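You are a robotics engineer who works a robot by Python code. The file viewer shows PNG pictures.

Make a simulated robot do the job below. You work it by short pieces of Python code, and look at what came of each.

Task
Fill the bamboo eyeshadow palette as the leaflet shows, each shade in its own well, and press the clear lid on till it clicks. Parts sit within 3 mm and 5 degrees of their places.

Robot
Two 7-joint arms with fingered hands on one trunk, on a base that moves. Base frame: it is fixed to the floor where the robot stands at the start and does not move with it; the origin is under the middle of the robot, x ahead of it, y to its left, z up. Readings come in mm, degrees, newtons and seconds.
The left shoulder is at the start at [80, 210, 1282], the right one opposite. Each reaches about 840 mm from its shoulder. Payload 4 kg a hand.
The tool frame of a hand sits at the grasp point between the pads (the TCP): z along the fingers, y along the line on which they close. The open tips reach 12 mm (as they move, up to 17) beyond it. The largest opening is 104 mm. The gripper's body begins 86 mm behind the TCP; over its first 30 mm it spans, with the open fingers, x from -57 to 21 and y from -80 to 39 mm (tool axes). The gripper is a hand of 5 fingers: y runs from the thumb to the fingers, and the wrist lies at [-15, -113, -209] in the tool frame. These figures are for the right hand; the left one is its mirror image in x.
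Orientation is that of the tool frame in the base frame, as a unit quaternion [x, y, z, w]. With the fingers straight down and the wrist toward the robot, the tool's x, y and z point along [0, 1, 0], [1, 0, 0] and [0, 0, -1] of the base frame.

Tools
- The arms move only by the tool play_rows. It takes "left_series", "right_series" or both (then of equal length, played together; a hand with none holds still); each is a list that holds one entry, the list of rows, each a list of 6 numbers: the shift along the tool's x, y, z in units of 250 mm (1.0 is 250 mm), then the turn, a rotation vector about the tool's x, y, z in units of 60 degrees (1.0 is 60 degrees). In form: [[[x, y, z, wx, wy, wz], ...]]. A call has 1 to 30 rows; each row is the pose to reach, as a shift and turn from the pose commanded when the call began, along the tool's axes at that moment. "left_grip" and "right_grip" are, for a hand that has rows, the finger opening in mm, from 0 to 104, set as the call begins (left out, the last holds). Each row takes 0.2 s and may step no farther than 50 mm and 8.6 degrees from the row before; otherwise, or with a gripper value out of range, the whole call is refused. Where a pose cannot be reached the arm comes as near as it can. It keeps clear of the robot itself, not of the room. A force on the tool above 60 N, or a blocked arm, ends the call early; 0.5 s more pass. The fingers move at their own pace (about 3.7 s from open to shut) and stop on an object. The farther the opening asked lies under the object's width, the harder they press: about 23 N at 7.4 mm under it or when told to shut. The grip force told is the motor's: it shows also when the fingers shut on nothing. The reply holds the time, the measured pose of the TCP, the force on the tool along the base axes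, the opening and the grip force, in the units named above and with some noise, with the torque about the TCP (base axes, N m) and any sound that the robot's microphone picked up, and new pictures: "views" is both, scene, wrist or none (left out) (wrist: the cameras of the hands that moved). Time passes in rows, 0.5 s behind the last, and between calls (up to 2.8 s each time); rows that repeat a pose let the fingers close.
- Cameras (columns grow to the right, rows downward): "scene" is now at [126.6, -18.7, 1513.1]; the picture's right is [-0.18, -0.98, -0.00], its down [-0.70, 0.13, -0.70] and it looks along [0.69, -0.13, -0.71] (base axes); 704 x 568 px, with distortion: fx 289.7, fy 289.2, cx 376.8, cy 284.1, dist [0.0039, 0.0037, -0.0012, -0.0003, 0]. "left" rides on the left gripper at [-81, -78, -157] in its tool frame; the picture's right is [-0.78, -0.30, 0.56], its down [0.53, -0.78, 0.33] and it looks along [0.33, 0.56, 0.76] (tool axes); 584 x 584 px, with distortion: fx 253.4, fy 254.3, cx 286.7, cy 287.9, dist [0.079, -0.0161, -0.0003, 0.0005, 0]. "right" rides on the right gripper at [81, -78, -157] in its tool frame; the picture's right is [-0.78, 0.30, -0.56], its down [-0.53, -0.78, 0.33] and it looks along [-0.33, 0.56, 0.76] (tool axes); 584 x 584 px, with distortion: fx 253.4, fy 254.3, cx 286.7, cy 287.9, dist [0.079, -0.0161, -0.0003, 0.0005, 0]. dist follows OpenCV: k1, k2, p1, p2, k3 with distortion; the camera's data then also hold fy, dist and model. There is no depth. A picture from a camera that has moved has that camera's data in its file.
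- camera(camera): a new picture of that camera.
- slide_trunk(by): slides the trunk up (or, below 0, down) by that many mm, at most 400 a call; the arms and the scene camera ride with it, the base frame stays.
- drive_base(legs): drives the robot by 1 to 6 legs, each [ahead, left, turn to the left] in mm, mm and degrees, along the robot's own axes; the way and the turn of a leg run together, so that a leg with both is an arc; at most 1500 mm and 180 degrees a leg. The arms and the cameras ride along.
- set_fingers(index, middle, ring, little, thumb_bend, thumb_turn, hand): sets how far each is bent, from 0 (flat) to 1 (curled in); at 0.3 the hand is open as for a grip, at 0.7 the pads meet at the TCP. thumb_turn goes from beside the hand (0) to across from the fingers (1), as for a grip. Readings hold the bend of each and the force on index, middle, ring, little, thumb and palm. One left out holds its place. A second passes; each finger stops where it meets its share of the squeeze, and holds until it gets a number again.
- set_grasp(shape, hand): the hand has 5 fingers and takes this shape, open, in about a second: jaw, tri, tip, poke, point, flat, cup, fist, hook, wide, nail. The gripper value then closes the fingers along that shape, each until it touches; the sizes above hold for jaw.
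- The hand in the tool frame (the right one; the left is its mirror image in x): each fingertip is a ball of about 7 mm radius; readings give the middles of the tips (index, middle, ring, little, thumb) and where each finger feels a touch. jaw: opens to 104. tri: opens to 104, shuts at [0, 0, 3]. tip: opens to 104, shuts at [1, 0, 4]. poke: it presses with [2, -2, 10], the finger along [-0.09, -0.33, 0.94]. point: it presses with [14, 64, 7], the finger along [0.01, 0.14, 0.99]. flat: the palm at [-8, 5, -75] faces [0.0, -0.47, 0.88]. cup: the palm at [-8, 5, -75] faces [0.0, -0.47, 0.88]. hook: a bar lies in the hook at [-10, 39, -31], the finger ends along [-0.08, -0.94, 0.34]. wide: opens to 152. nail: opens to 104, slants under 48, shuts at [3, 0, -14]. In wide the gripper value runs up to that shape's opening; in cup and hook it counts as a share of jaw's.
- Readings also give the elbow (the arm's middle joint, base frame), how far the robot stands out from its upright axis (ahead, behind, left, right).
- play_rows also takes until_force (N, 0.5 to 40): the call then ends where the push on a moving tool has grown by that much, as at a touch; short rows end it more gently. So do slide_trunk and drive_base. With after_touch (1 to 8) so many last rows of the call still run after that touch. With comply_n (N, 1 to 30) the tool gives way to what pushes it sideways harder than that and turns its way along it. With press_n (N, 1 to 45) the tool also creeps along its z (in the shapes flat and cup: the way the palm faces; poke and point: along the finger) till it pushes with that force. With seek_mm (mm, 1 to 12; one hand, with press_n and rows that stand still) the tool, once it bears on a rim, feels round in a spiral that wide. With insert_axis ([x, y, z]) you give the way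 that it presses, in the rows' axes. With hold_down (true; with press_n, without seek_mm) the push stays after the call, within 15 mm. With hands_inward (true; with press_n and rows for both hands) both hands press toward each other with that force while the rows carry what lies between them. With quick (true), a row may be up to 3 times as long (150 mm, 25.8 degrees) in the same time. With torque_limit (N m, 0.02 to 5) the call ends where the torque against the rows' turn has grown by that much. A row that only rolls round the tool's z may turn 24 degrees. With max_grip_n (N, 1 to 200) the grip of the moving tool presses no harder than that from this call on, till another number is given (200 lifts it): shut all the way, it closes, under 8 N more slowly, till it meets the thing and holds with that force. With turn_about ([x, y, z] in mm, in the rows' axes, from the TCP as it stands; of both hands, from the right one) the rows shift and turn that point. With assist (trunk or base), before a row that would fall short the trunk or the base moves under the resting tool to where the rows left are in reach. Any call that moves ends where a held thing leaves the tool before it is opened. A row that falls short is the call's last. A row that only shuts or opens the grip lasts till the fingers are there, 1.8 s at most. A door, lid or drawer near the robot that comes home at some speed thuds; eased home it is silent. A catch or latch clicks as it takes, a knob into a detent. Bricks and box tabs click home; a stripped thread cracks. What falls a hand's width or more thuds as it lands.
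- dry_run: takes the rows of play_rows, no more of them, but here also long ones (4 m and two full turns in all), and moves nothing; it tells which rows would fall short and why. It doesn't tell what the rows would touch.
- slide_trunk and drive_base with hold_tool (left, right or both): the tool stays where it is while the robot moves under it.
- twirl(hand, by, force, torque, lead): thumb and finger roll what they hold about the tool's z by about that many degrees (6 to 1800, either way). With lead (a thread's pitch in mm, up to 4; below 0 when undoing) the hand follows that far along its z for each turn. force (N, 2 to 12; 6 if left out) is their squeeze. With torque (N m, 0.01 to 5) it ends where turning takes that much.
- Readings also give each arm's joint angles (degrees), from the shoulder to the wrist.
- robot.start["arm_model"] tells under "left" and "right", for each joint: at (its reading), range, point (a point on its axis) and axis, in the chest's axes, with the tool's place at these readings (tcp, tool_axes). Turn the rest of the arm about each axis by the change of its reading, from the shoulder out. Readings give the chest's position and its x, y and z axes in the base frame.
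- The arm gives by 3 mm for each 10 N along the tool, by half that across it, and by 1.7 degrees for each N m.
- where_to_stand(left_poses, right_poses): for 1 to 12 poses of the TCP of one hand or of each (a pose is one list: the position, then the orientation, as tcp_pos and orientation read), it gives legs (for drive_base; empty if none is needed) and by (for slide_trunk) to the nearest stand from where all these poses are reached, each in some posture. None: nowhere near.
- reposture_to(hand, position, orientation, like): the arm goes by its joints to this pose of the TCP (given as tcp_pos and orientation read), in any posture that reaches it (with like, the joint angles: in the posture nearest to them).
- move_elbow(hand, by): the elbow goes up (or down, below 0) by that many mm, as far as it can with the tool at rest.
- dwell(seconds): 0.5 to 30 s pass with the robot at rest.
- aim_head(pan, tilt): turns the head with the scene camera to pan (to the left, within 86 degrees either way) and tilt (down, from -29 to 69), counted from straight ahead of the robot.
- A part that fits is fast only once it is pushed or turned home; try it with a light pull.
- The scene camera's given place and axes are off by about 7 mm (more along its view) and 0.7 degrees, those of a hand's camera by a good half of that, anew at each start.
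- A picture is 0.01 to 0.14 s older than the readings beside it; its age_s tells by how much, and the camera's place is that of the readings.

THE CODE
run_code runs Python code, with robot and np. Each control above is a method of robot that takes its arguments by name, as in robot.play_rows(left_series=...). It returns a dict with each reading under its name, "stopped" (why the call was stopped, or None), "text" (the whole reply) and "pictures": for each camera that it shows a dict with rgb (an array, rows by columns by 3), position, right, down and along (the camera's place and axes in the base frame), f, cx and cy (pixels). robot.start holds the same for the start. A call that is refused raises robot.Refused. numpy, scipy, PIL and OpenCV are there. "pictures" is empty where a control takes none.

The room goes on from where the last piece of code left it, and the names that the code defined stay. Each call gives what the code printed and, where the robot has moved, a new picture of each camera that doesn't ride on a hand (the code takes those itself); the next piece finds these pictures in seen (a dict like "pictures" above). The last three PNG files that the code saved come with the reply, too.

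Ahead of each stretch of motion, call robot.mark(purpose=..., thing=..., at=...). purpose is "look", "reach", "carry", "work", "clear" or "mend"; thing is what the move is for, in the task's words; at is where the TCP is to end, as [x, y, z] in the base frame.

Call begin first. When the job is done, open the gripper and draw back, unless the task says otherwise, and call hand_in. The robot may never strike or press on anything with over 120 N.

Request:
begin()

```text
The code runs in /workdir/runs/start0.
time: 0.0
left_tcp_pos: [597.9, 134.9, 1224.7]
left_orientation: [0.707, 0.707, 0.0, -0.002]
left_contact_force: [0.6, 0.7, -0.7]
left_moment: [-0.03, 0.04, 0.01]
left_width: 103.5
left_finger_force: 0.0
left_shape: jaw
left_bend: [0.3, 0.3, 0.3, 0.3, 0.3, 0.97]
left_finger forces: [0.0, 0.0, 0.0, 0.0, 0.0, 0.0]
left_fingertips: [[-6.0, 58.5, 3.6], [10.6, 59.0, 4.7], [27.8, 59.4, 0.1], [42.9, 57.4, -19.1], [-0.1, -59.5, 1.4]]
left_joint angles: [-5.7, 70.7, -3.9, 80.1, -1.3, -113.9, 7.3]
left_elbow: [354.7, 185.2, 1162.1]
right_tcp_pos: [456.1, -377.8, 1148.2]
right_orientation: [0.707, 0.707, 0.0, -0.001]
right_contact_force: [-0.9, 0.3, 0.8]
right_moment: [0.0, 0.03, 0.01]
right_width: 103.5
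right_finger_force: 0.1
right_shape: jaw
right_bend: [0.3, 0.3, 0.3, 0.3, 0.3, 0.97]
right_finger forces: [0.0, 0.0, 0.0, 0.0, 0.0, 0.0]
right_fingertips: [[6.1, 57.9, 2.5], [-11.1, 58.9, 4.4], [-28.6, 58.9, 0.7], [-43.0, 57.1, -19.2], [-0.1, -58.8, 2.7]]
right_joint angles: [52.3, 52.8, -20.9, 106.8, 41.1, -115.4, -2.4]
right_elbow: [214.7, -394.4, 1086.5]
trunk travel left (down, up): [-657.0, 183.0]
robot x, y, heading: [-0.9, -1.3, -0.2]
stands out: [675.0, 270.0, 279.0, 465.0]
chest position: [4.2, -0.8, 1283.1]
chest axes: [[1.0, 0.0, -0.0029], [0.0, 1.0, 0.0009], [0.0029, -0.0009, 1.0]]
head pan, tilt: [-10.6, 45.1]
at 0 s; pictures: scene
```

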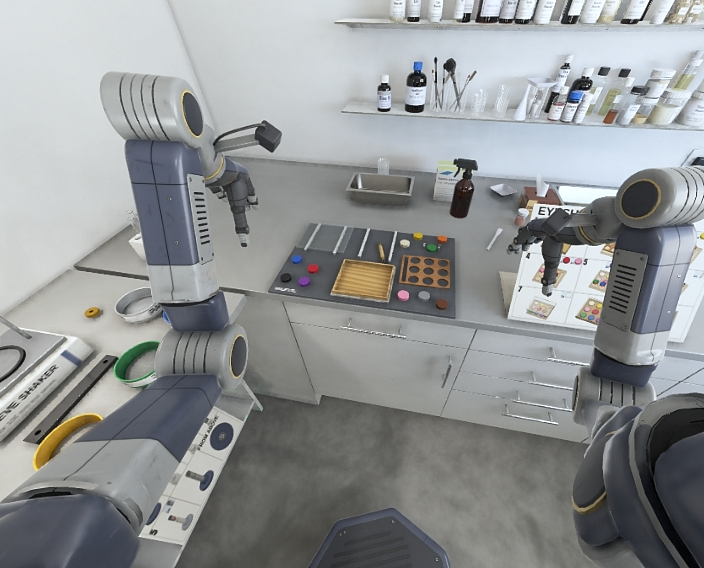

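```python
from PIL import Image
import cv2, json
print(robot.start.keys())
def save(p,name,crop=None,s=1):
    im=Image.fromarray(p['rgb'])
    if crop: im=im.crop(crop)
    if s!=1: im=im.resize((int(im.width*s),int(im.height*s)),Image.LANCZOS)
    im.save(name)
S=robot.camera(camera='scene')['pictures']['scene']
L=robot.camera(camera='left')['pictures']['left']
R=robot.camera(camera='right')['pictures']['right']
for p in (S,L,R): print({k:v for k,v in p.items() if k!='rgb'})
save(S,'s.png',(260,200,480,330),6)
save(L,'l.png',s=2);save(R,'r.png',s=2)
print(robot.start['arm_model'])
```

```text
dict_keys(['stopped', 'text', 'time', 'left_tcp_pos', 'left_orientation', 'left_contact_force', 'left_moment', 'left_width', 'left_finger_force', 'left_shape', 'left_bend', 'left_finger forces', 'left_fingertips', 'left_joint angles', 'left_elbow', 'right_tcp_pos', 'right_orientation', 'right_contact_force', 'right_moment', 'right_width', 'right_finger_force', 'right_shape', 'right_bend', 'right_finger forces', 'right_fingertips', 'right_joint angles', 'right_elbow', 'trunk travel left (down, up)', 'robot x, y, heading', 'stands out', 'chest position', 'chest axes', 'head pan, tilt', 'pictures', 'arm_model'])
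{'position': array([ 126.6,  -18.7, 1513.1]), 'right': array([-1.845e-01, -9.828e-01, -4.000e-04]), 'down': array([-0.6983,  0.1314, -0.7036]), 'along': array([ 0.6916, -0.1296, -0.7106]), 'f': 289.7, 'cx': 376.8, 'cy': 284.1, 'fy': 289.2, 'dist': array([ 0.0039,  0.0037, -0.0012, -0.0003,  0.    ]), 'model': 'radial', 'age_s': 0.051}
{'position': array([ 520.8,   52.5, 1380.5]), 'right': array([-0.2964, -0.7761, -0.5565]), 'down': array([-0.777 ,  0.5349, -0.332 ]), 'along': array([ 0.5554,  0.3341, -0.7615]), 'f': 253.4, 'cx': 286.7, 'cy': 287.9, 'fy': 254.3, 'dist': array([ 0.079 , -0.0161, -0.0003,  0.0005,  0.    ]), 'model': 'radial', 'age_s': 0.049}
{'position': array([ 379.3, -296.7, 1307.2]), 'right': array([ 0.2959, -0.777 ,  0.5556]), 'down': array([-0.7775, -0.5338, -0.3325]), 'along': array([ 0.5549, -0.3336, -0.7621]), 'f': 253.4, 'cx': 286.7, 'cy': 287.9, 'fy': 254.3, 'dist': array([ 0.079 , -0.0161, -0.0003,  0.0005,  0.    ]), 'model': 'radial', 'age_s': 0.051}
{'left': {'at': [-5.68, 70.67, -3.94, 80.11, -1.35, -113.93, 7.27], 'range': [[-107.0, 107.0], [-66.0, 124.0], [-147.0, 147.0], [2.0, 147.0], [-164.0, 164.0], [-115.0, 115.0], [-172.0, 172.0]], 'point': [[76.1, 211.2, 70.1], [76.3, 211.2, 0.1], [160.9, 202.7, -29.4], [351.9, 185.1, -117.2], [380.2, 175.6, -23.8], [477.2, 152.1, 154.1], [519.6, 152.1, 98.4]], 'axis': [[-0.0029, 0.0009, 1.0], [-0.0989, -0.9951, 0.0006], [-0.9399, 0.0937, 0.3282], [-0.1212, -0.9905, -0.0643], [-0.4759, 0.1148, -0.872], [-0.1006, -0.992, -0.0757], [-0.6056, 0.0007, 0.7958]], 'slides': [False, False, False, False, False, False, False], 'tcp': [591.7, 136.9, -54.6], 'tool_axes': [[0.0, 1.0, -0.0009], [1.0, 0.0, 0.0047], [0.0047, -0.0009, -1.0]]}, 'right': {'at': [52.31, 52.79, -20.88, 106.75, 41.09, -115.43, -2.35], 'range':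 [[-107.0, 107.0], [-66.0, 124.0], [-147.0, 147.0], [2.0, 147.0], [-164.0, 164.0], [-115.0, 115.0], [-172.0, 172.0]], 'point': [[76.1, -208.8, 70.5], [76.3, -208.8, 0.5], [120.3, -265.6, -53.7], [210.4, -393.5, -195.2], [241.4, -383.7, -102.7], [334.8, -391.2, 78.5], [377.2, -391.2, 22.8]], 'axis': [[0.0029, -0.0009, -1.0], [-0.7913, -0.6114, -0.0017], [0.4887, -0.6308, -0.6027], [-0.6085, -0.7415, 0.2827], [0.4579, -0.0371, 0.8882], [-0.0325, -0.9992, -0.0249], [0.6057, 0.0002, -0.7957]], 'slides': [False, False, False, False, False, False, False], 'tcp': [449.3, -376.2, -130.2], 'tool_axes': [[-0.0002, 1.0, 0.0001], [1.0, 0.0002, 0.0048], [0.0048, 0.0001, -1.0]]}}
at 0 s; pictures: s.png, l.png, r.png
```

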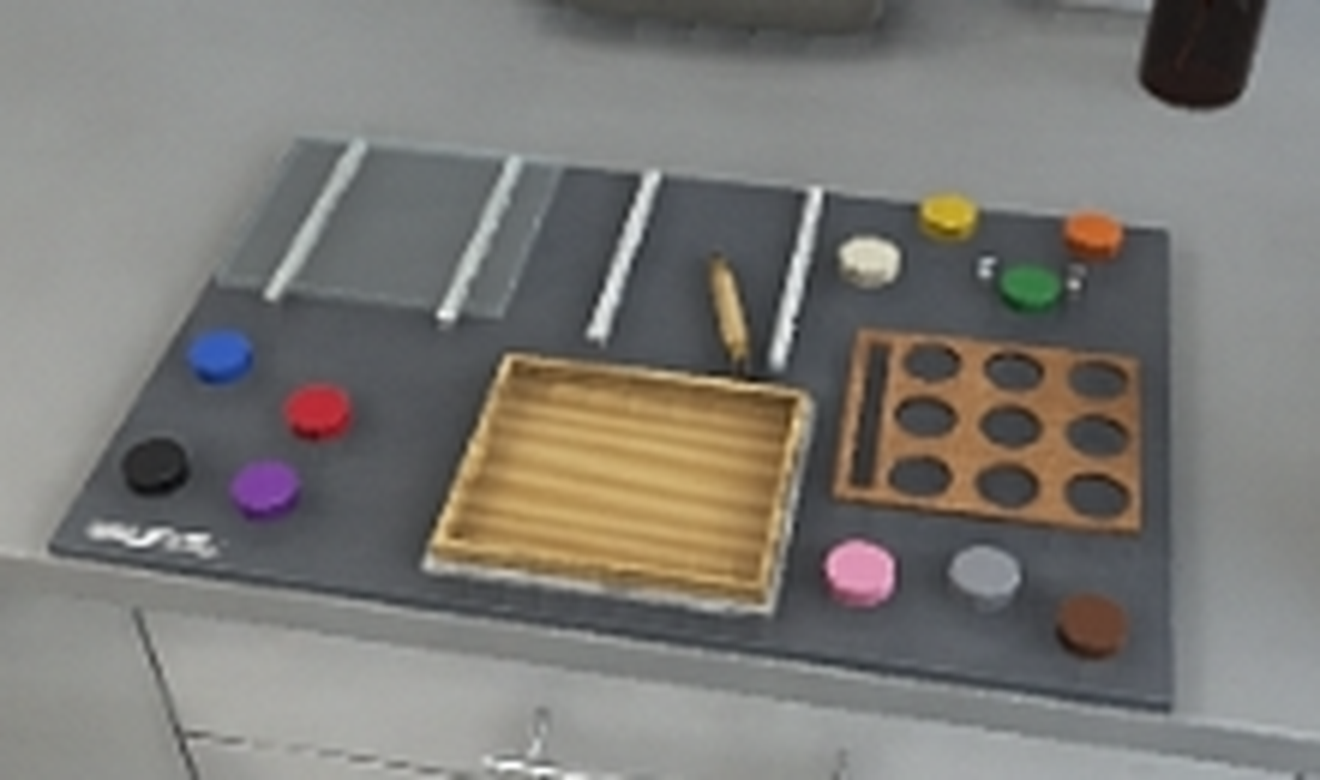

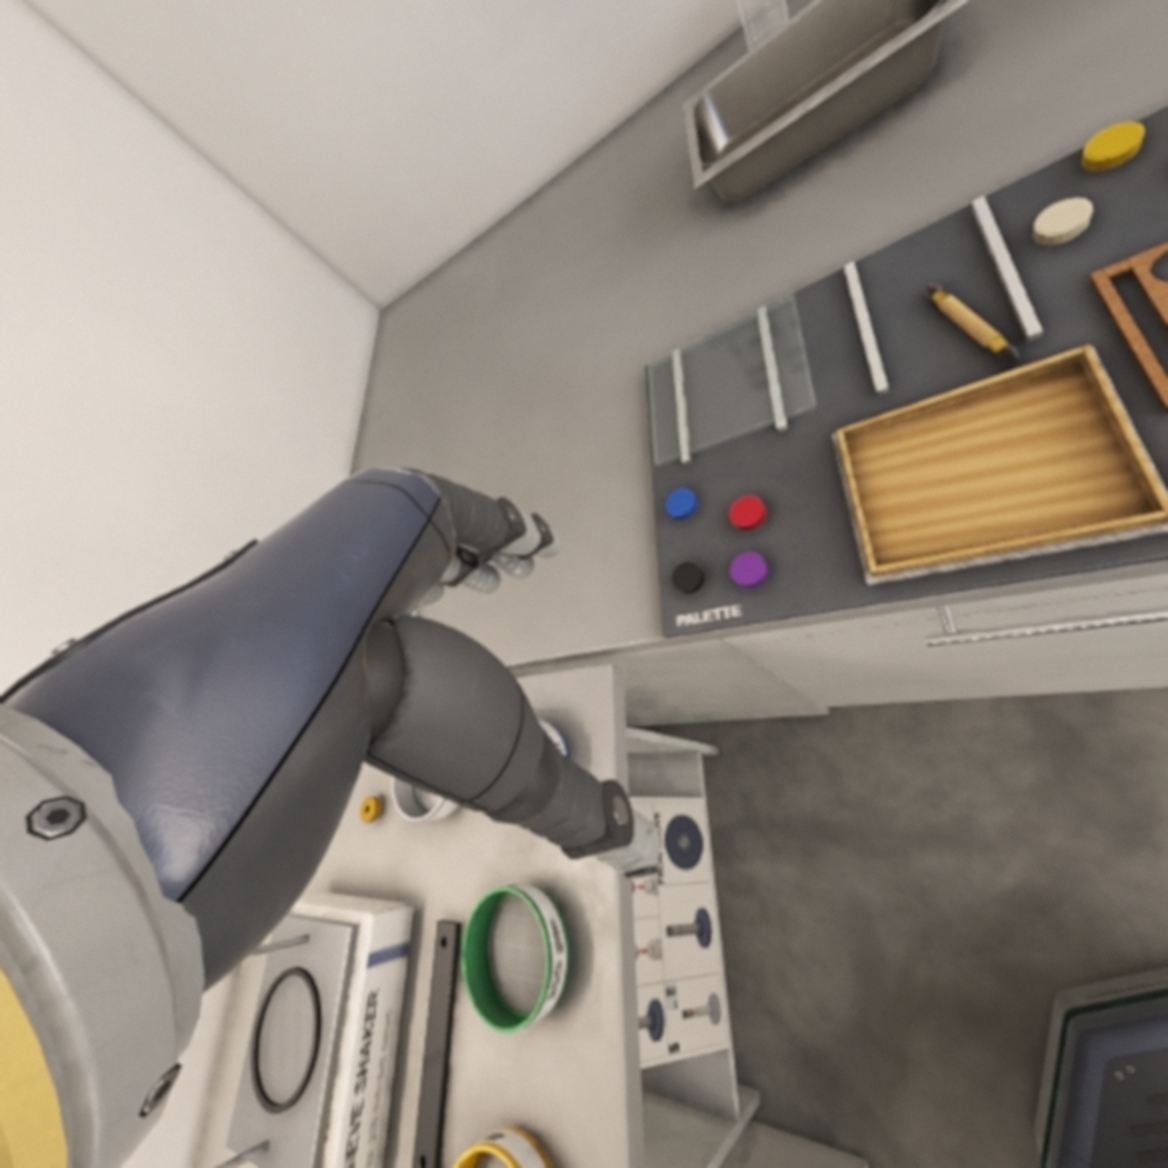

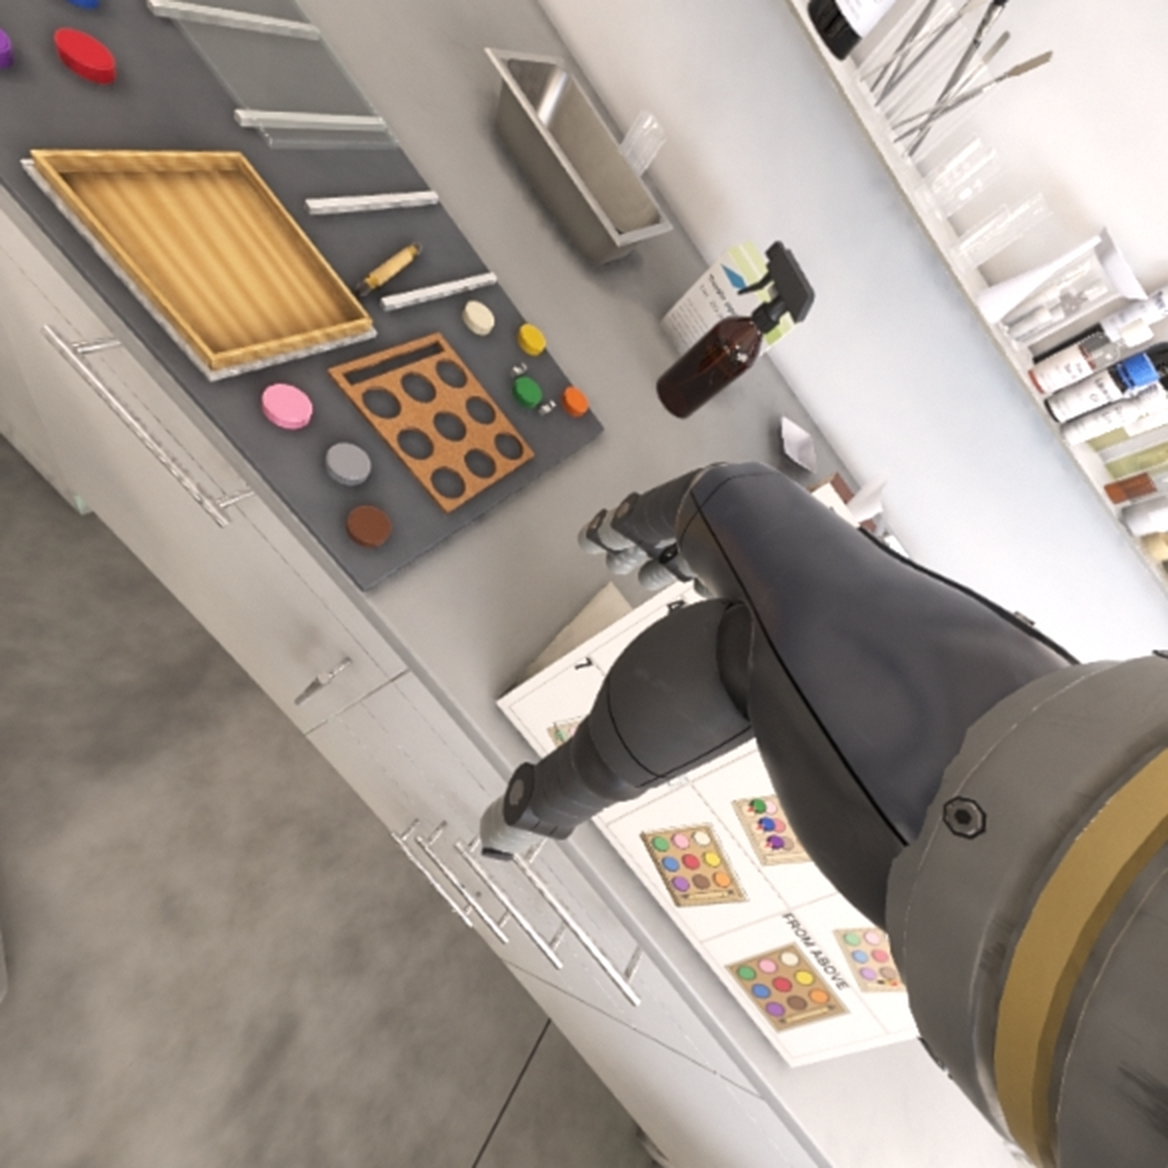

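```python
from scipy.spatial.transform import Rotation as Rot
from scipy.optimize import least_squares
np.set_printoptions(precision=2,suppress=True,linewidth=160)
def KD(p):
    return np.array([[p['f'],0,p['cx']],[0,p['fy'],p['cy']],[0,0,1.]]),np.array(p['dist'],float)
def RC(p):
    M=np.array([p['right'],p['down'],p['along']]).T
    u,s,vt=np.linalg.svd(M); return u@vt
def ray(p,uv):
    K,D=KD(p)
    q=cv2.undistortPointsIter(np.array(uv,float).reshape(-1,1,2),K,D,None,None,(cv2.TERM_CRITERIA_COUNT|cv2.TERM_CRITERIA_EPS,50,1e-9)).reshape(-1,2)
    d=np.c_[q,np.ones(len(q))]@RC(p).T
    d/=np.linalg.norm(d,axis=1)[:,None]
    return d if np.ndim(uv)>1 else d[0]
def onz(p,uv,z):
    d=ray(p,uv);o=np.array(p['position'])
    return o+d*((z-o[2])/d[...,2])[...,None]
def proj(p,X):
    K,D=KD(p)
    Xc=(np.array(X,float).reshape(-1,3)-p['position'])@RC(p)
    x=Xc[:,0]/Xc[:,2];y=Xc[:,1]/Xc[:,2];r2=x*x+y*y
    k=1+D[0]*r2+D[1]*r2*r2+D[4]*r2**3
    xd=x*k+2*D[2]*x*y+D[3]*(r2+2*x*x);yd=y*k+D[2]*(r2+2*y*y)+2*D[3]*x*y
    uv=np.c_[K[0,0]*xd+K[0,2],K[1,1]*yd+K[1,2]]
    uv[(Xc[:,2]<=0)|(r2>4.5)]=-1000
    return uv if np.ndim(X)>1 else uv[0]
def tri(obs):
    A=np.zeros((3,3));b=np.zeros(3)
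    for p,uv in obs:
        d=ray(p,uv);M=np.eye(3)-np.outer(d,d);A+=M;b+=M@p['position']
    X=np.linalg.solve(A,b)
    return X,[np.round(proj(p,X)-uv,1) for p,uv in obs]
def sc(u,v): return np.array([260+(u+.5)/6-.5,200+(v+.5)/6-.5])
def h(u,v): return np.array([(u+.5)/2-.5,(v+.5)/2-.5])
pts={'red':[(S,sc(318,408)),(L,h(748,510)),(R,h(85,53))],
'cream':[(S,sc(870,256)),(L,h(1064,216)),(R,h(480,316))],
'yellow':[(S,sc(948,212)),(L,h(1114,142)),(R,h(533,338))],
'trayFL':[(S,sc(507,354)),(L,h(836,432)),(R,h(244,153))],
'trayFR':[(S,sc(808,394)),(L,h(1090,346)),(R,h(372,322))],
'trayNL':[(S,sc(429,545)),(L,h(871,572)),(R,h(31,151))],
'pink':[(S,sc(860,567)),(R,h(287,404))],
'brown':[(S,sc(1093,620)),(R,h(369,525))],
'orange':[(S,sc(1094,230)),(R,h(576,401))],
'blue':[(S,sc(220,352)),(L,h(681,501))],
}
for k,o in pts.items(): print(k,*tri(o))
save(S,'s.png',(490,180,704,350),6)
save(R,'r.png',(240,280,480,550),5)
```

```text
red [797.41  52.37 927.68] [array([-0.2,  0.8]), array([ 0.4, -0.2]), array([ 0.8, -1.6])]
cream [ 866.4  -254.42  929.52] [array([1.1, 0.4]), array([-1.7,  1.5]), array([ 0.1, -1.5])]
yellow [ 897.8  -309.43  929.53] [array([1.5, 0.4]), array([-2.3,  1.8]), array([-0.2, -1.7])]
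trayFL [816.38 -45.73 932.29] [array([0.1, 0.7]), array([-0.1, -1.4]), array([-0.9, -0.7])]
trayFR [ 754.59 -191.56  935.14] [array([0.7, 0.6]), array([-0.9, -0.1]), array([-0.2, -1.3])]
trayNL [684.78   3.98 934.87] [array([0.1, 1. ]), array([ 0.1, -1.3]), array([-0.9, -1.7])]
pink [ 639.01 -188.82  929.25] [array([0.6, 1.2]), array([ 0.6, -2.4])]
brown [ 587.9  -282.93  929.77] [array([1. , 1.3]), array([ 0.4, -2.8])]
orange [ 891.56 -392.64  908.11] [array([0.1, 0.9]), array([ 0.8, -1.1])]
blue [850.59 101.17 930.47] [array([-0.4,  0.1]), array([ 0.5, -0.5])]
at 0 s; pictures: s.png, r.png
```

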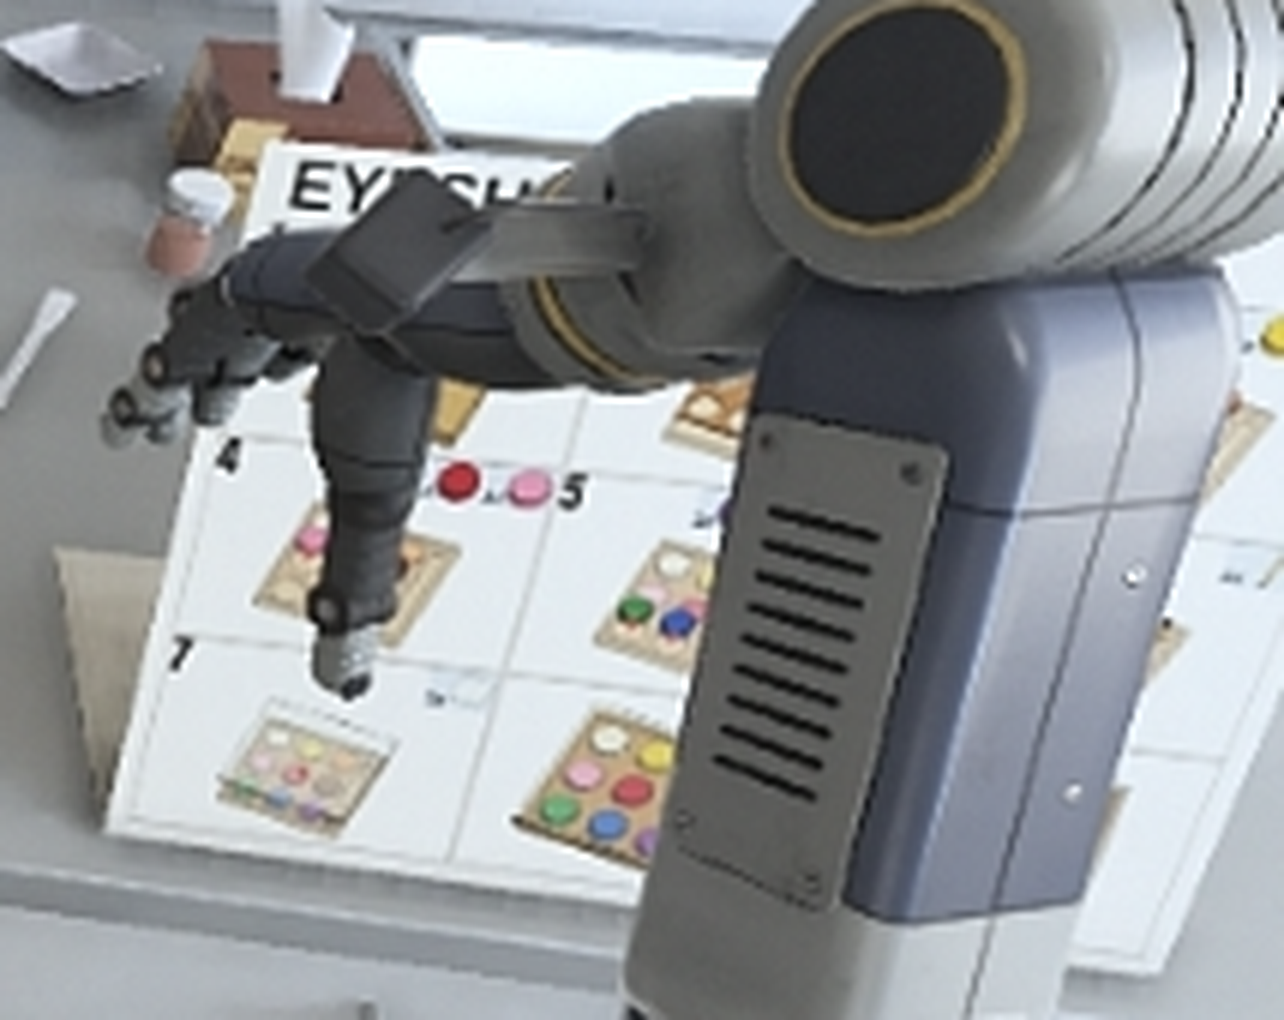

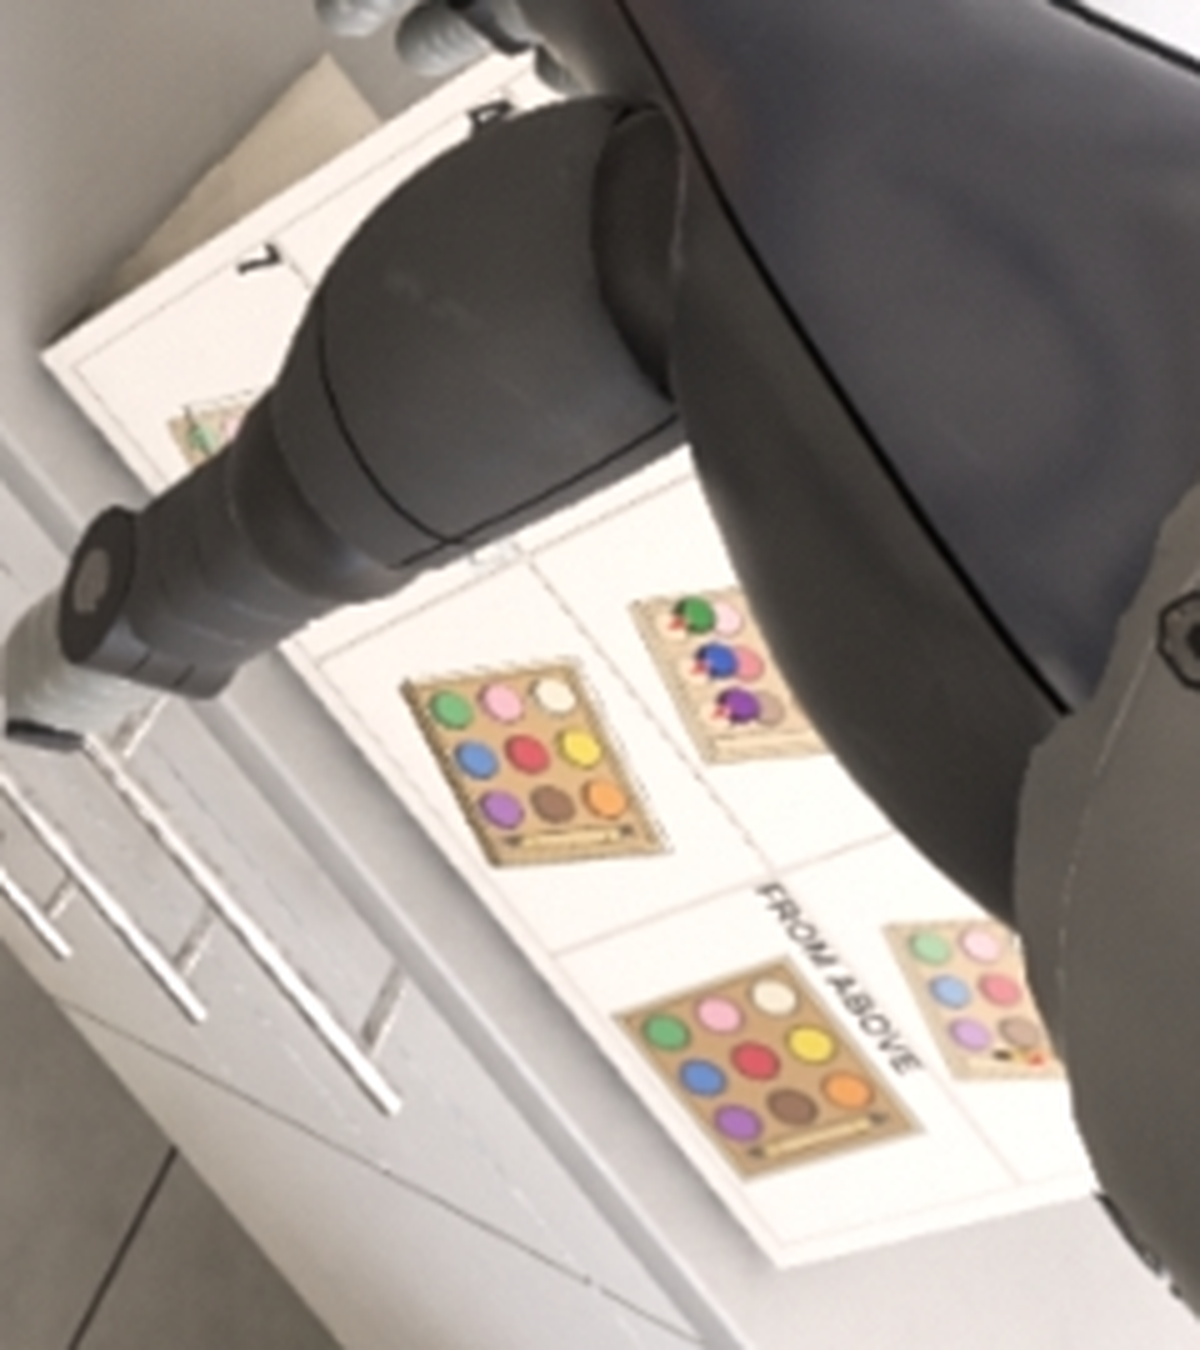

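```python
def ortho(p,c,z,half=(300,300),res=0.5,yaw=0,grid=None):
    # up = direction yaw; right = yaw-90
    a=np.radians(yaw);f=np.array([np.cos(a),np.sin(a),0]);r=np.array([np.sin(a),-np.cos(a),0])
    W=int(2*half[0]/res);H=int(2*half[1]/res)
    uu,vv=np.meshgrid((np.arange(W)-W/2)*res,(H/2-np.arange(H))*res)
    X=np.array([c[0],c[1],z])+uu.reshape(-1,1)*r+vv.reshape(-1,1)*f
    uv=proj(p,X).astype(np.float32)
    im=cv2.remap(p['rgb'],uv[:,0].reshape(H,W),uv[:,1].reshape(H,W),cv2.INTER_CUBIC)
    if grid:
        im=np.ascontiguousarray(im.astype(np.uint8));ov=im.copy()
        for g in np.arange(-int(max(half)/grid)*grid,max(half)+1,grid):
            cv2.line(ov,(int(W/2+g/res),0),(int(W/2+g/res),H),(0,255,255),1);cv2.line(ov,(0,int(H/2-g/res)),(W,int(H/2-g/res)),(0,255,255),1)
        im=cv2.addWeighted(im,.75,ov,.25,0)
        for g in np.arange(-int(max(half)/grid)*grid,max(half)+1,grid):
            cv2.putText(im,str(int(g)),(int(W/2+g/res)+2,12),0,.4,(255,0,0),1);cv2.putText(im,str(int(g)),(2,int(H/2-g/res)-2),0,.4,(255,0,0),1)
    return im
Image.fromarray(ortho(S,(600,0),920,(1000,600),1.5,0,100)).save('a.png')
Image.fromarray(ortho(S,(600,0),0,(1000,700),1.5,0,100)).save('b.png')
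save(S,'s.png',s=2)
print(tri([(S,(245,293)),(L,h(612,665))]))
print(tri([(S,(490+105/6,180+830/6)),(R,(240+42/5,280+352/5))]))
print(tri([(S,(490+1160/6,180+972/6)),(R,(240+778/5,280+1268/5))]))
```

```text
(array([728.44, 241.28, 929.95]), [array([-1.6, -0.2]), array([ 1.8, -0.7])])
(array([ 517.04, -439.28,  918.23]), [array([1.8, 0.8]), array([-0.8, -2.7])])
(array([ 365.28, -776.5 ,  948.04]), [array([ 1.4, -0.7]), array([-2. , -0.8])])
at 0 s; pictures: a.png, b.png, s.png
```

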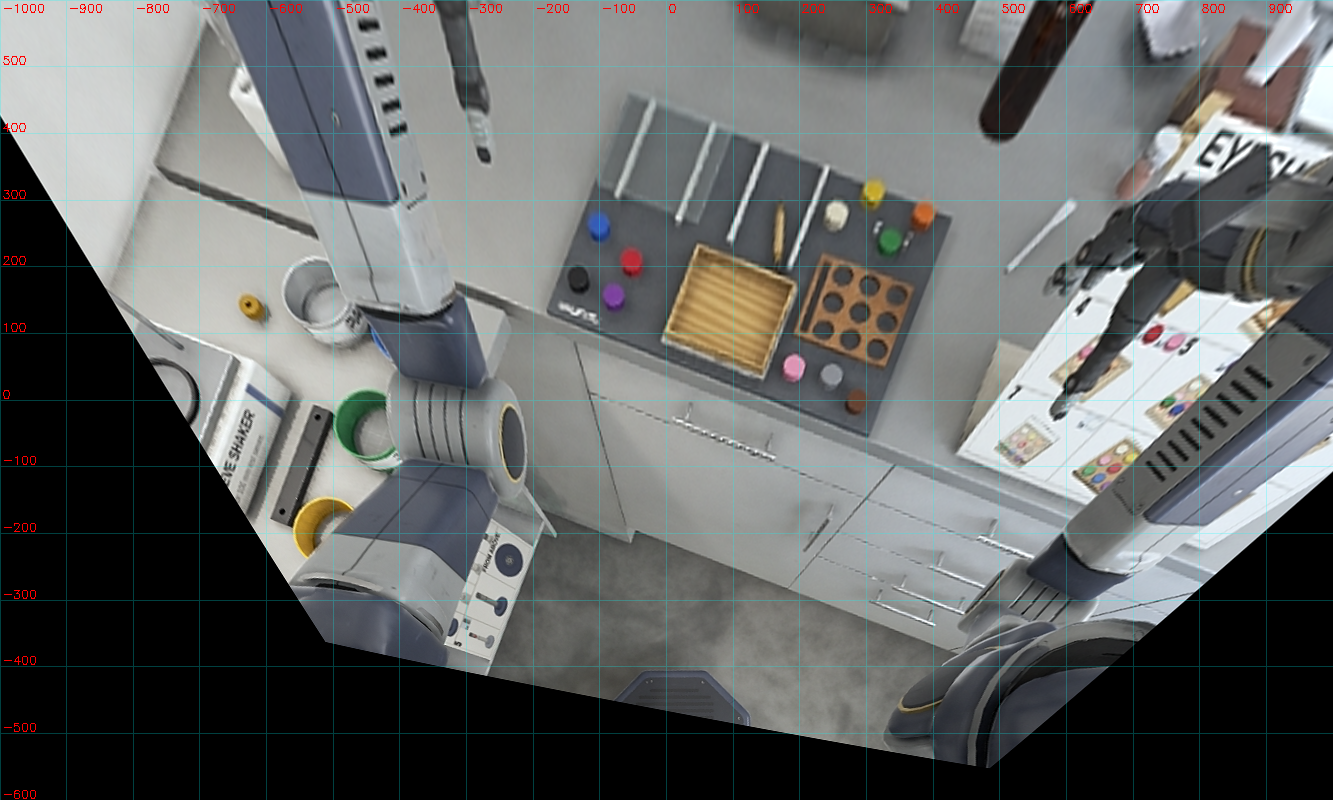

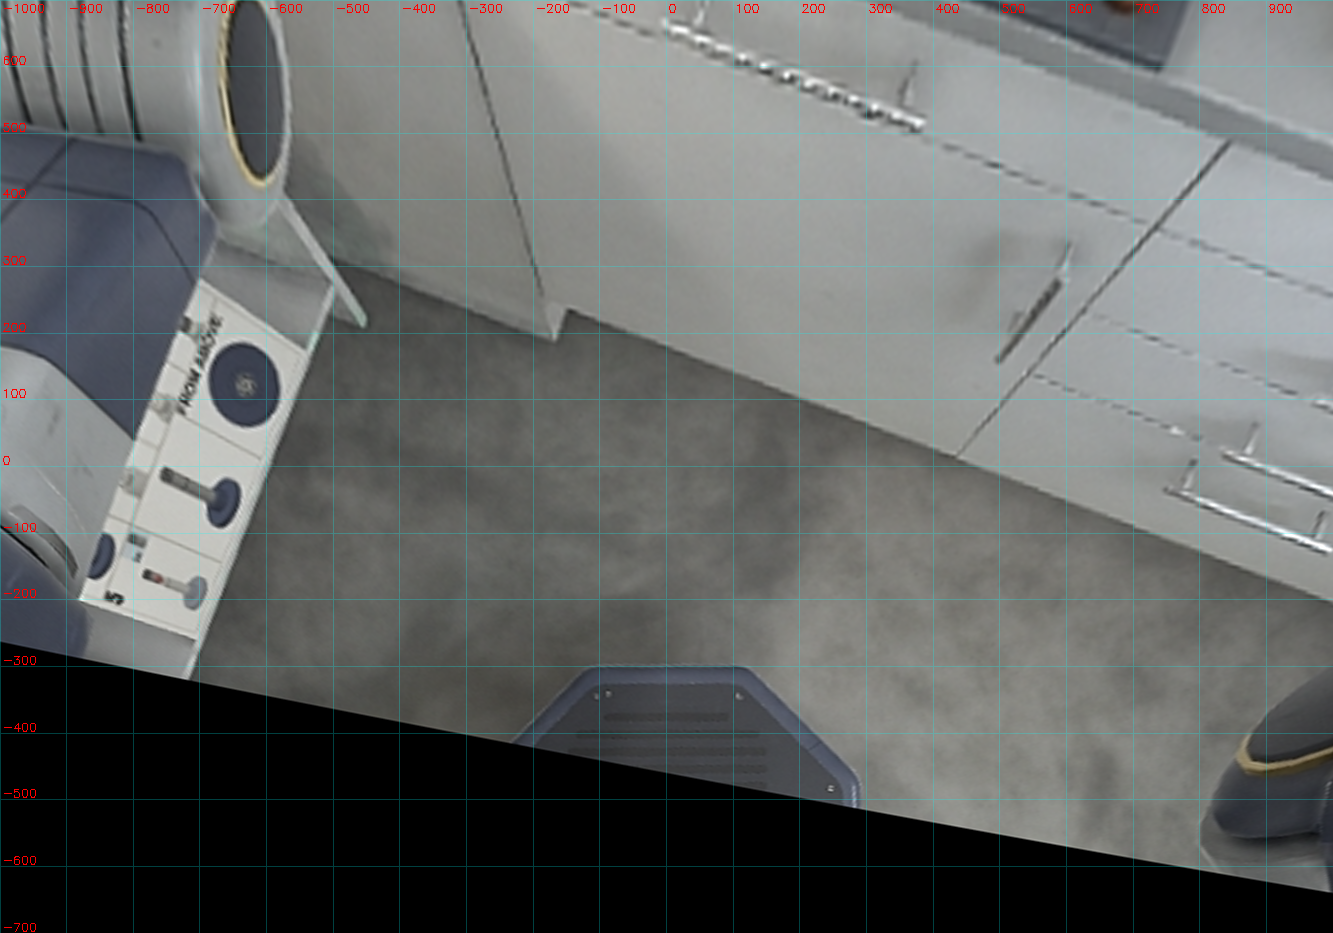

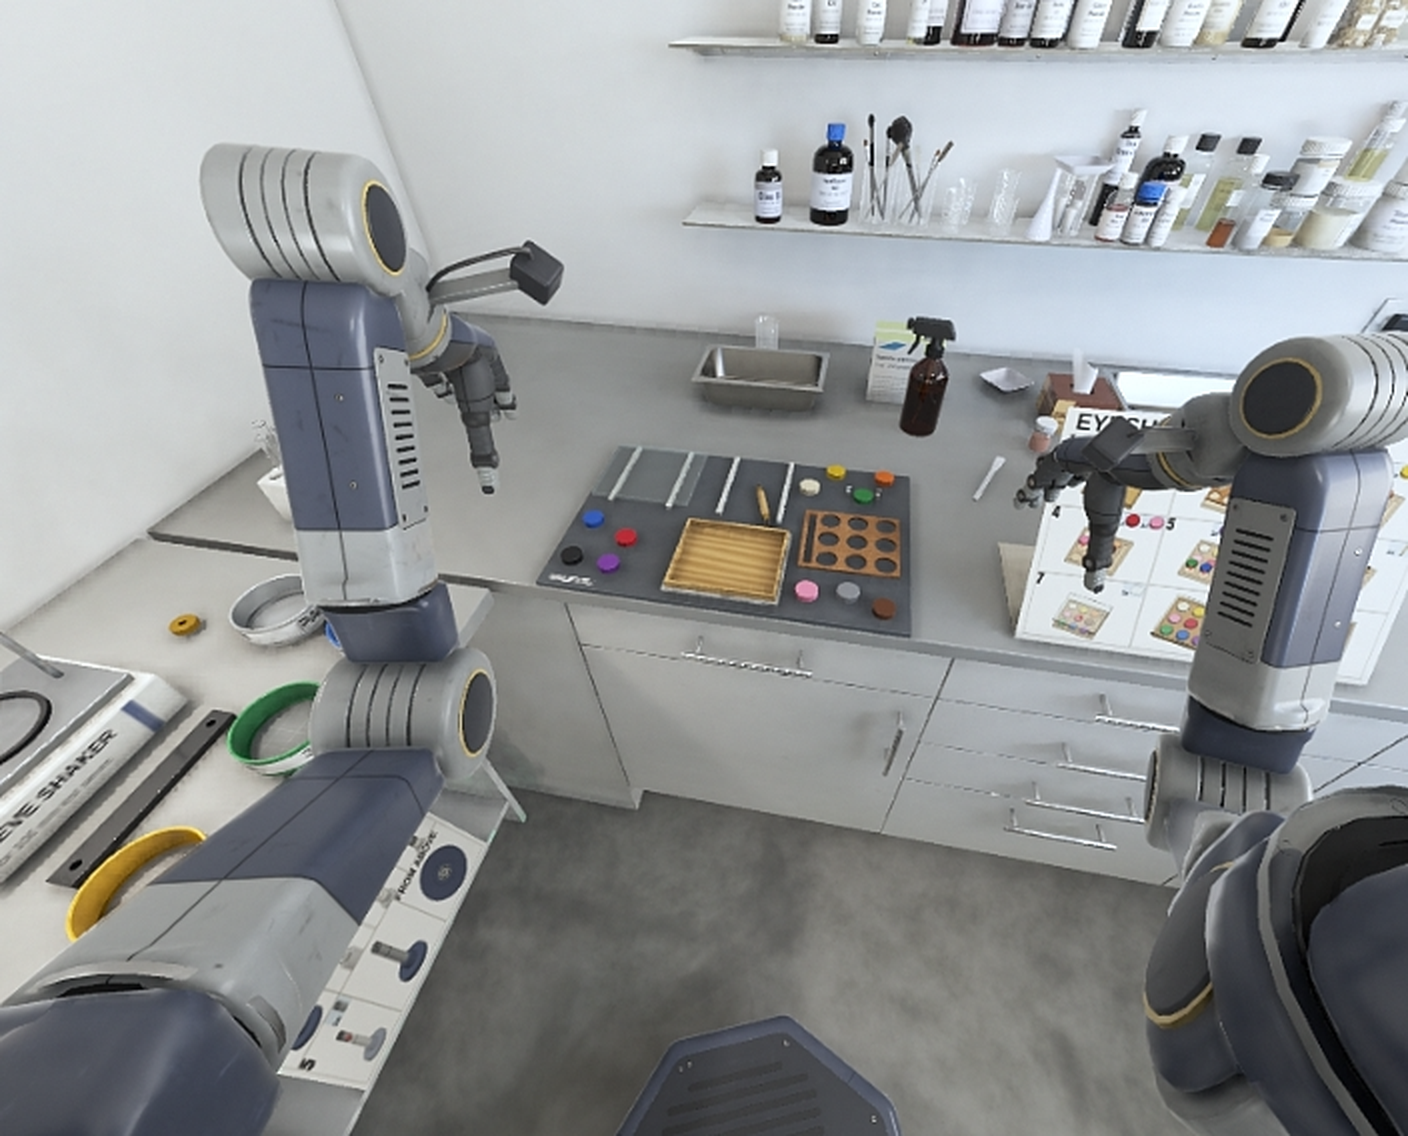

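```python
AM=robot.start['arm_model']
YB=-21.0
def Rz(a): return Rot.from_euler('z',a,degrees=True)
RB=Rz(YB)
def B(f,l,z): return RB.apply([f,l,z])
def toB(X): return RB.inv().apply(X)
R0=Rot.from_matrix(np.array([[0,1,0],[1,0,0],[0,0,-1.]]).T)
def ori(yaw,pitch=0,roll=0): # yaw relative to bench
    return Rz(YB+yaw)*R0*Rot.from_euler('x',pitch,degrees=True)*Rot.from_euler('y',roll,degrees=True)
def fk(hand,q):
    m=AM[hand];Rm=np.eye(3);t=np.zeros(3);P=[]
    for i in range(7):
        p=np.array(m['point'][i]);a=np.array(m['axis'][i]);a=a/np.linalg.norm(a)
        P.append(Rm@p+t)
        Ri=cv2.Rodrigues(a*np.radians(q[i]-m['at'][i]))[0]
        t=Rm@(p-Ri@p)+t;Rm=Rm@Ri
    return Rm@np.array(m['tcp'])+t,Rm@np.array(m['tool_axes']).T,P
def ik(hand,pc,Rc,q0=None):
    m=AM[hand];rg=np.array(m['range']);mid=rg.mean(1);hw=(rg[:,1]-rg[:,0])/2
    if q0 is None:q0=np.array(m['at'])
    q0=np.clip(q0,rg[:,0]+1,rg[:,1]-1)
    def f(q):
        p,Rm,_=fk(hand,q)
        return np.r_[p-pc,200*cv2.Rodrigues(Rm@Rc.T)[0].ravel(),2*((q-mid)/hw)**3]
    r=least_squares(f,q0,bounds=(rg[:,0],rg[:,1]),max_nfev=60)
    return r.x,np.linalg.norm(r.fun[:6]),np.min(hw-abs(r.x-mid))
keys=[('right',(786,0,925),-90),('right',(786,0,990),-90),('right',(705,170,925),90),('right',(950,-42,925),0),('right',(950,33,960),0),('right',(650,-53,925),0),('right',(660,53,990),0),('right',(665,210,925),0),('left',(905,355,930),0),('left',(705,170,940),0),('left',(670,340,990),0)]
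for bf,bl,dz in [(230,140,0),(230,140,80),(260,140,80),(260,140,150)]:
    print(bf,bl,dz)
    for hd,p,y in keys:
        pc=np.array(p)-[bf+5,bl,1283+dz]
        q,e,mg=ik(hd,pc,(Rz(y)*R0).as_matrix())
        print('  ',hd,p,y,np.round(q),round(e,1),round(mg),np.round(fk(hd,q)[2][3]+[bf+5,bl,1283+dz]))
```

```text
230 140 0
   right (786, 0, 925) -90 [-46.  57.  60.  54. -84. -92.  90.] 0.0 23 [ 471.  121. 1114.]
   right (786, 0, 990) -90 [-47.  62.  58.  59. -87. -97.  83.] 0.0 18 [ 478.  132. 1135.]
   right (705, 170, 925) 90 [ 20.  51. -70.  75.  74. -70. -48.] 0.0 45 [ 521. -165. 1091.]
   right (950, -42, 925) 0 [ 15.  59. -49.  42.  29. -54.  19.] 0.0 40 [ 550. -148. 1120.]
   right (950, 33, 960) 0 [  7.  63. -50.  43.  27. -60.  28.] 0.0 41 [ 570. -117. 1137.]
   right (650, -53, 925) 0 [ 30.  -4. -29. 119.  -1. -79.  -2.] 0.0 28 [276. -59. 985.]
   right (660, 53, 990) 0 [ 15.  17. -45. 119.  -7. -99.  29.] 0.0 16 [ 379. -102.  992.]
   right (665, 210, 925) 0 [-17.  26. -41.  92. -14. -91.  55.] 0.0 24 [ 428.  -48. 1007.]
   left (905, 355, 930) 0 [  7.  44. -10.  59.   6. -66.   1.] 0.0 49 [ 503.  379. 1054.]
   left (705, 170, 940) 0 [-25.  17.  -7. 101. -17. -86.  29.] 0.0 29 [377. 324. 991.]
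   left (670, 340, 990) 0 [  9.  10.  -8. 121.   1. -95.   1.] 0.0 20 [346. 359. 985.]
230 140 80
   right (786, 0, 925) -90 [-40.  51.  54.  42. -76. -87. 101.] 0.0 28 [ 473.   89. 1165.]
   right (786, 0, 990) -90 [-44.  55.  56.  52. -80. -92.  92.] 0.1 23 [ 471.  110. 1182.]
   right (705, 170, 925) 90 [ 12.  37. -52.  65.  60. -70. -62.] 0.0 45 [ 476. -119. 1117.]
   right (950, -42, 925) 0 [  8.  55. -37.  28.  22. -42.  13.] 0.0 26 [ 544. -112. 1179.]
   right (950, 33, 960) 0 [  2.  58. -42.  31.  20. -48.  25.] 0.0 29 [ 557.  -89. 1191.]
   right (650, -53, 925) 0 [ 44. -13. -37. 108.  -2. -61. -10.] 0.0 39 [ 246.  -21. 1074.]
   right (660, 53, 990) 0 [ 20.   3. -45. 111. -14. -80.  25.] 0.0 35 [ 307.  -82. 1063.]
   right (665, 210, 925) 0 [ 81. -38. -97.  83. -51. -54.  24.] 0.0 26 [ 264.  107. 1124.]
   left (905, 355, 930) 0 [ 12.  42. -22.  49.  11. -52.   6.] 0.0 47 [ 492.  398. 1128.]
   left (705, 170, 940) 0 [-18.  11. -15.  92. -17. -71.  34.] 0.0 44 [ 351.  344. 1065.]
   left (670, 340, 990) 0 [ 13.  -1. -12. 114.   0. -76.  -1.] 0.0 33 [ 288.  350. 1063.]
260 140 80
   right (786, 0, 925) -90 [-45.  44.  50.  53. -69. -91.  99.] 0.0 24 [ 472.   84. 1140.]
   right (786, 0, 990) -90 [ -46.   46.   45.   62.  -68. -100.   91.] 0.0 15 [ 476.   89. 1146.]
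   right (705, 170, 925) 90 [ 18.  34. -60.  73.  60. -69. -58.] 0.0 46 [ 489. -135. 1110.]
   right (950, -42, 925) 0 [ 16.  50. -50.  42.  24. -46.  21.] 0.0 40 [ 551. -146. 1162.]
   right (950, 33, 960) 0 [  9.  53. -51.  45.  20. -53.  32.] 0.0 43 [ 569. -119. 1174.]
   right (650, -53, 925) 0 [ 48. -21. -36. 112.  -1. -59. -18.] 0.0 35 [ 251.   15. 1089.]
   right (660, 53, 990) 0 [ 32.  -7. -55. 116. -19. -78.  20.] 0.0 31 [ 295.  -59. 1067.]
   right (665, 210, 925) 0 [ 72. -34. -96.  87. -51. -57.  29.] 0.0 32 [ 273.   84. 1114.]
   left (905, 355, 930) 0 [  8.  34. -10.  59.   5. -56.   1.] 0.0 57 [ 493.  375. 1105.]
   left (705, 170, 940) 0 [-29.   6.  -5.  97. -20. -72.  35.] 0.0 43 [ 353.  347. 1063.]
   left (670, 340, 990) 0 [ 15.  -7. -13. 119.   0. -75.  -3.] 0.0 28 [ 287.  341. 1068.]
260 140 150
   right (786, 0, 925) -90 [-42.  45.  56.  38. -75. -81. 108.] 0.0 34 [ 483.   79. 1214.]
   right (786, 0, 990) -90 [-43.  43.  45.  52. -65. -92. 100.] 0.1 23 [ 473.   74. 1204.]
   right (705, 170, 925) 90 [ 15.  33. -62.  60.  64. -60. -67.] 0.0 55 [ 486. -127. 1176.]
   right (950, -42, 925) 0 [  7.  49. -36.  24.  19. -33.  14.] 0.0 22 [ 554. -106. 1224.]
   right (950, 33, 960) 0 [  2.  50. -43.  31.  16. -41.  29.] 0.0 29 [ 563.  -90. 1231.]
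   right (650, -53, 925) 0 [ 26. -18. -19.  99.   1. -46. -11.] 0.0 48 [ 239.  -26. 1154.]
   right (660, 53, 990) 0 [ 34. -15. -50. 106. -21. -61.  17.] 0.0 41 [ 259.  -32. 1147.]
   right (665, 210, 925) 0 [ 74. -31. -92.  75. -53. -47.  36.] 0.0 33 [ 279.   74. 1176.]
   left (905, 355, 930) 0 [  5.  34.  -6.  45.   4. -43.  -1.] 0.0 43 [ 493.  367. 1174.]
   left (705, 170, 940) 0 [ -4.   4. -32.  86. -22. -60.  42.] 0.0 55 [ 348.  361. 1133.]
   left (670, 340, 990) 0 [ 22. -12. -17. 109.   0. -60.  -6.] 0.0 38 [ 262.  325. 1144.]
at 0 s; pictures: none, as the robot has not moved
```

```python
from scipy.spatial.transform import Slerp
from scipy.interpolate import PchipInterpolator
st=dict(robot.start)
CMD={}
def upd(r):
    st.update({k:v for k,v in r.items() if k!='pictures'}); return r
def pose(hd): return np.array(st[hd+'_tcp_pos'],float),Rot.from_quat(st[hd+'_orientation'])
def show(hd):
    p,r=pose(hd)
    e=(RB.inv()*r*R0.inv()).as_euler('ZYX',degrees=True)
    print(hd,'t',st['time'],'B',toB(p),'ypr',e,'F',st[hd+'_contact_force'],'w',st[hd+'_width'],'gf',st[hd+'_finger_force'],'ff',st[hd+'_finger forces'],'stop',st['stopped'])
def mkpath(p0,r0,wps,v=35,w=7.0,blend=25,nmin=2,n=None):
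    # wps: list of (pos, Rot); corner-rounded polyline with eased timing
    P=[np.array(p0,float)]+[np.array(p,float) for p,_ in wps];Rs=[r0]+[r for _,r in wps]
    d=[max(np.linalg.norm(P[i+1]-P[i])/v,np.degrees((Rs[i].inv()*Rs[i+1]).magnitude())/w,1e-3) for i in range(len(wps))]
    s=np.r_[0,np.cumsum(d)];T=s[-1];P=np.array(P)
    sl=Slerp(s,Rot.concatenate(Rs))
    N=n or max(nmin,int(np.ceil(T+1.5)))
    tt=np.linspace(0,N,N*20+1);ramp=min(1.5,N/2)
    vel=np.minimum(1,np.minimum(tt,N-tt)/ramp);cs=np.cumsum(vel);cs=(cs-cs[0])/(cs[-1]-cs[0])*T
    out=[]
    for k in range(1,N+1):
        u=min(cs[k*20],T);hw=min(blend/v,u,T-u)
        us=np.clip(u+np.linspace(-hw,hw,9),0,T)
        out.append((np.array([np.interp(us,s,P[:,j]).mean() for j in range(3)]),sl(us).mean()))
    return out
def torows(p0,r0,path):
    return [[float(x) for x in np.r_[r0.inv().apply(p-p0)/250,np.degrees((r0.inv()*r).as_rotvec())/60]] for p,r in path]
PICS=[]
def cur(hd): return CMD.get(hd) or pose(hd)
def go(hd,wps,grip=None,v=35,w=7.0,blend=25,nmin=2,hold=0,dry=False,n=None,**kw):
    p0,r0=cur(hd)
    path=mkpath(p0,r0,wps,v,w,blend,nmin,n);path+= [path[-1]]*hold
    a={hd+'_series':[torows(p0,r0,path)]}
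    if dry:
        print(len(path),robot.dry_run(**a)['text']);return
    if grip is not None:a[hd+'_grip']=grip
    r=upd(robot.play_rows(**a,**kw))
    if r['stopped'] or 'press_n' in kw or 'comply_n' in kw: CMD.pop(hd,None)
    else: CMD[hd]=path[-1]
    show(hd)
    for ln in r['text'].split('\n'):
        if not ln.startswith(('left_','right_','time','trunk travel','robot x','stands out','chest','head pan')): print('  >',ln)
    return r
def snap(cam,n=3):
    rs=[robot.camera(camera=cam) for i in range(n)]
    ps=[r['pictures'][cam] for r in rs]
    p=dict(ps[-1]);p['rgb']=np.round(np.mean([q['rgb'] for q in ps],0)).astype(np.uint8)
    for k in ('position','right','down','along'):p[k]=np.mean([q[k] for q in ps],0)
    p['cam']=cam;p['st']=dict(st);p['id']=len(PICS);PICS.append(p);return p
S0=snap('scene');L0=snap('left');Rr0=snap('right')
print(np.abs(S0['rgb'].astype(int)-S['rgb']).mean(), robot.camera(camera='right')['text'])
tgt=np.array([470,-90,1105.])
go('right',[(tgt,R0)],dry=True)
robot.mark(purpose='look',thing='leaflet',at=tgt.tolist())
go('right',[(tgt,R0)],v=42)
S1=snap('scene',6)
save(S1,'s.png',(490,180,704,350),6)
```

```text
0.718250673548869 taken
10 every row is in reach
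right fingertips at the last pose, as now bent (base frame): [[527.0, -83.0, 1103.0], [528.0, -100.0, 1102.0], [528.0, -117.0, 1106.0], [526.0, -132.0, 1125.0], [410.0, -89.0, 1104.0]]
right t 2.9 B [ 468.67   85.   1106.  ] ypr [21.    0.08  0.08] F [-0.8, 0.3, -0.5] w 103.5 gf 0.0 ff [0.0, 0.0, 0.1, 0.0, 0.1, 0.0] stop None
  > right joints allow a turn about the tool's z of: [110.0, -220.0]
at 3 s; pictures: scene, s.png
```

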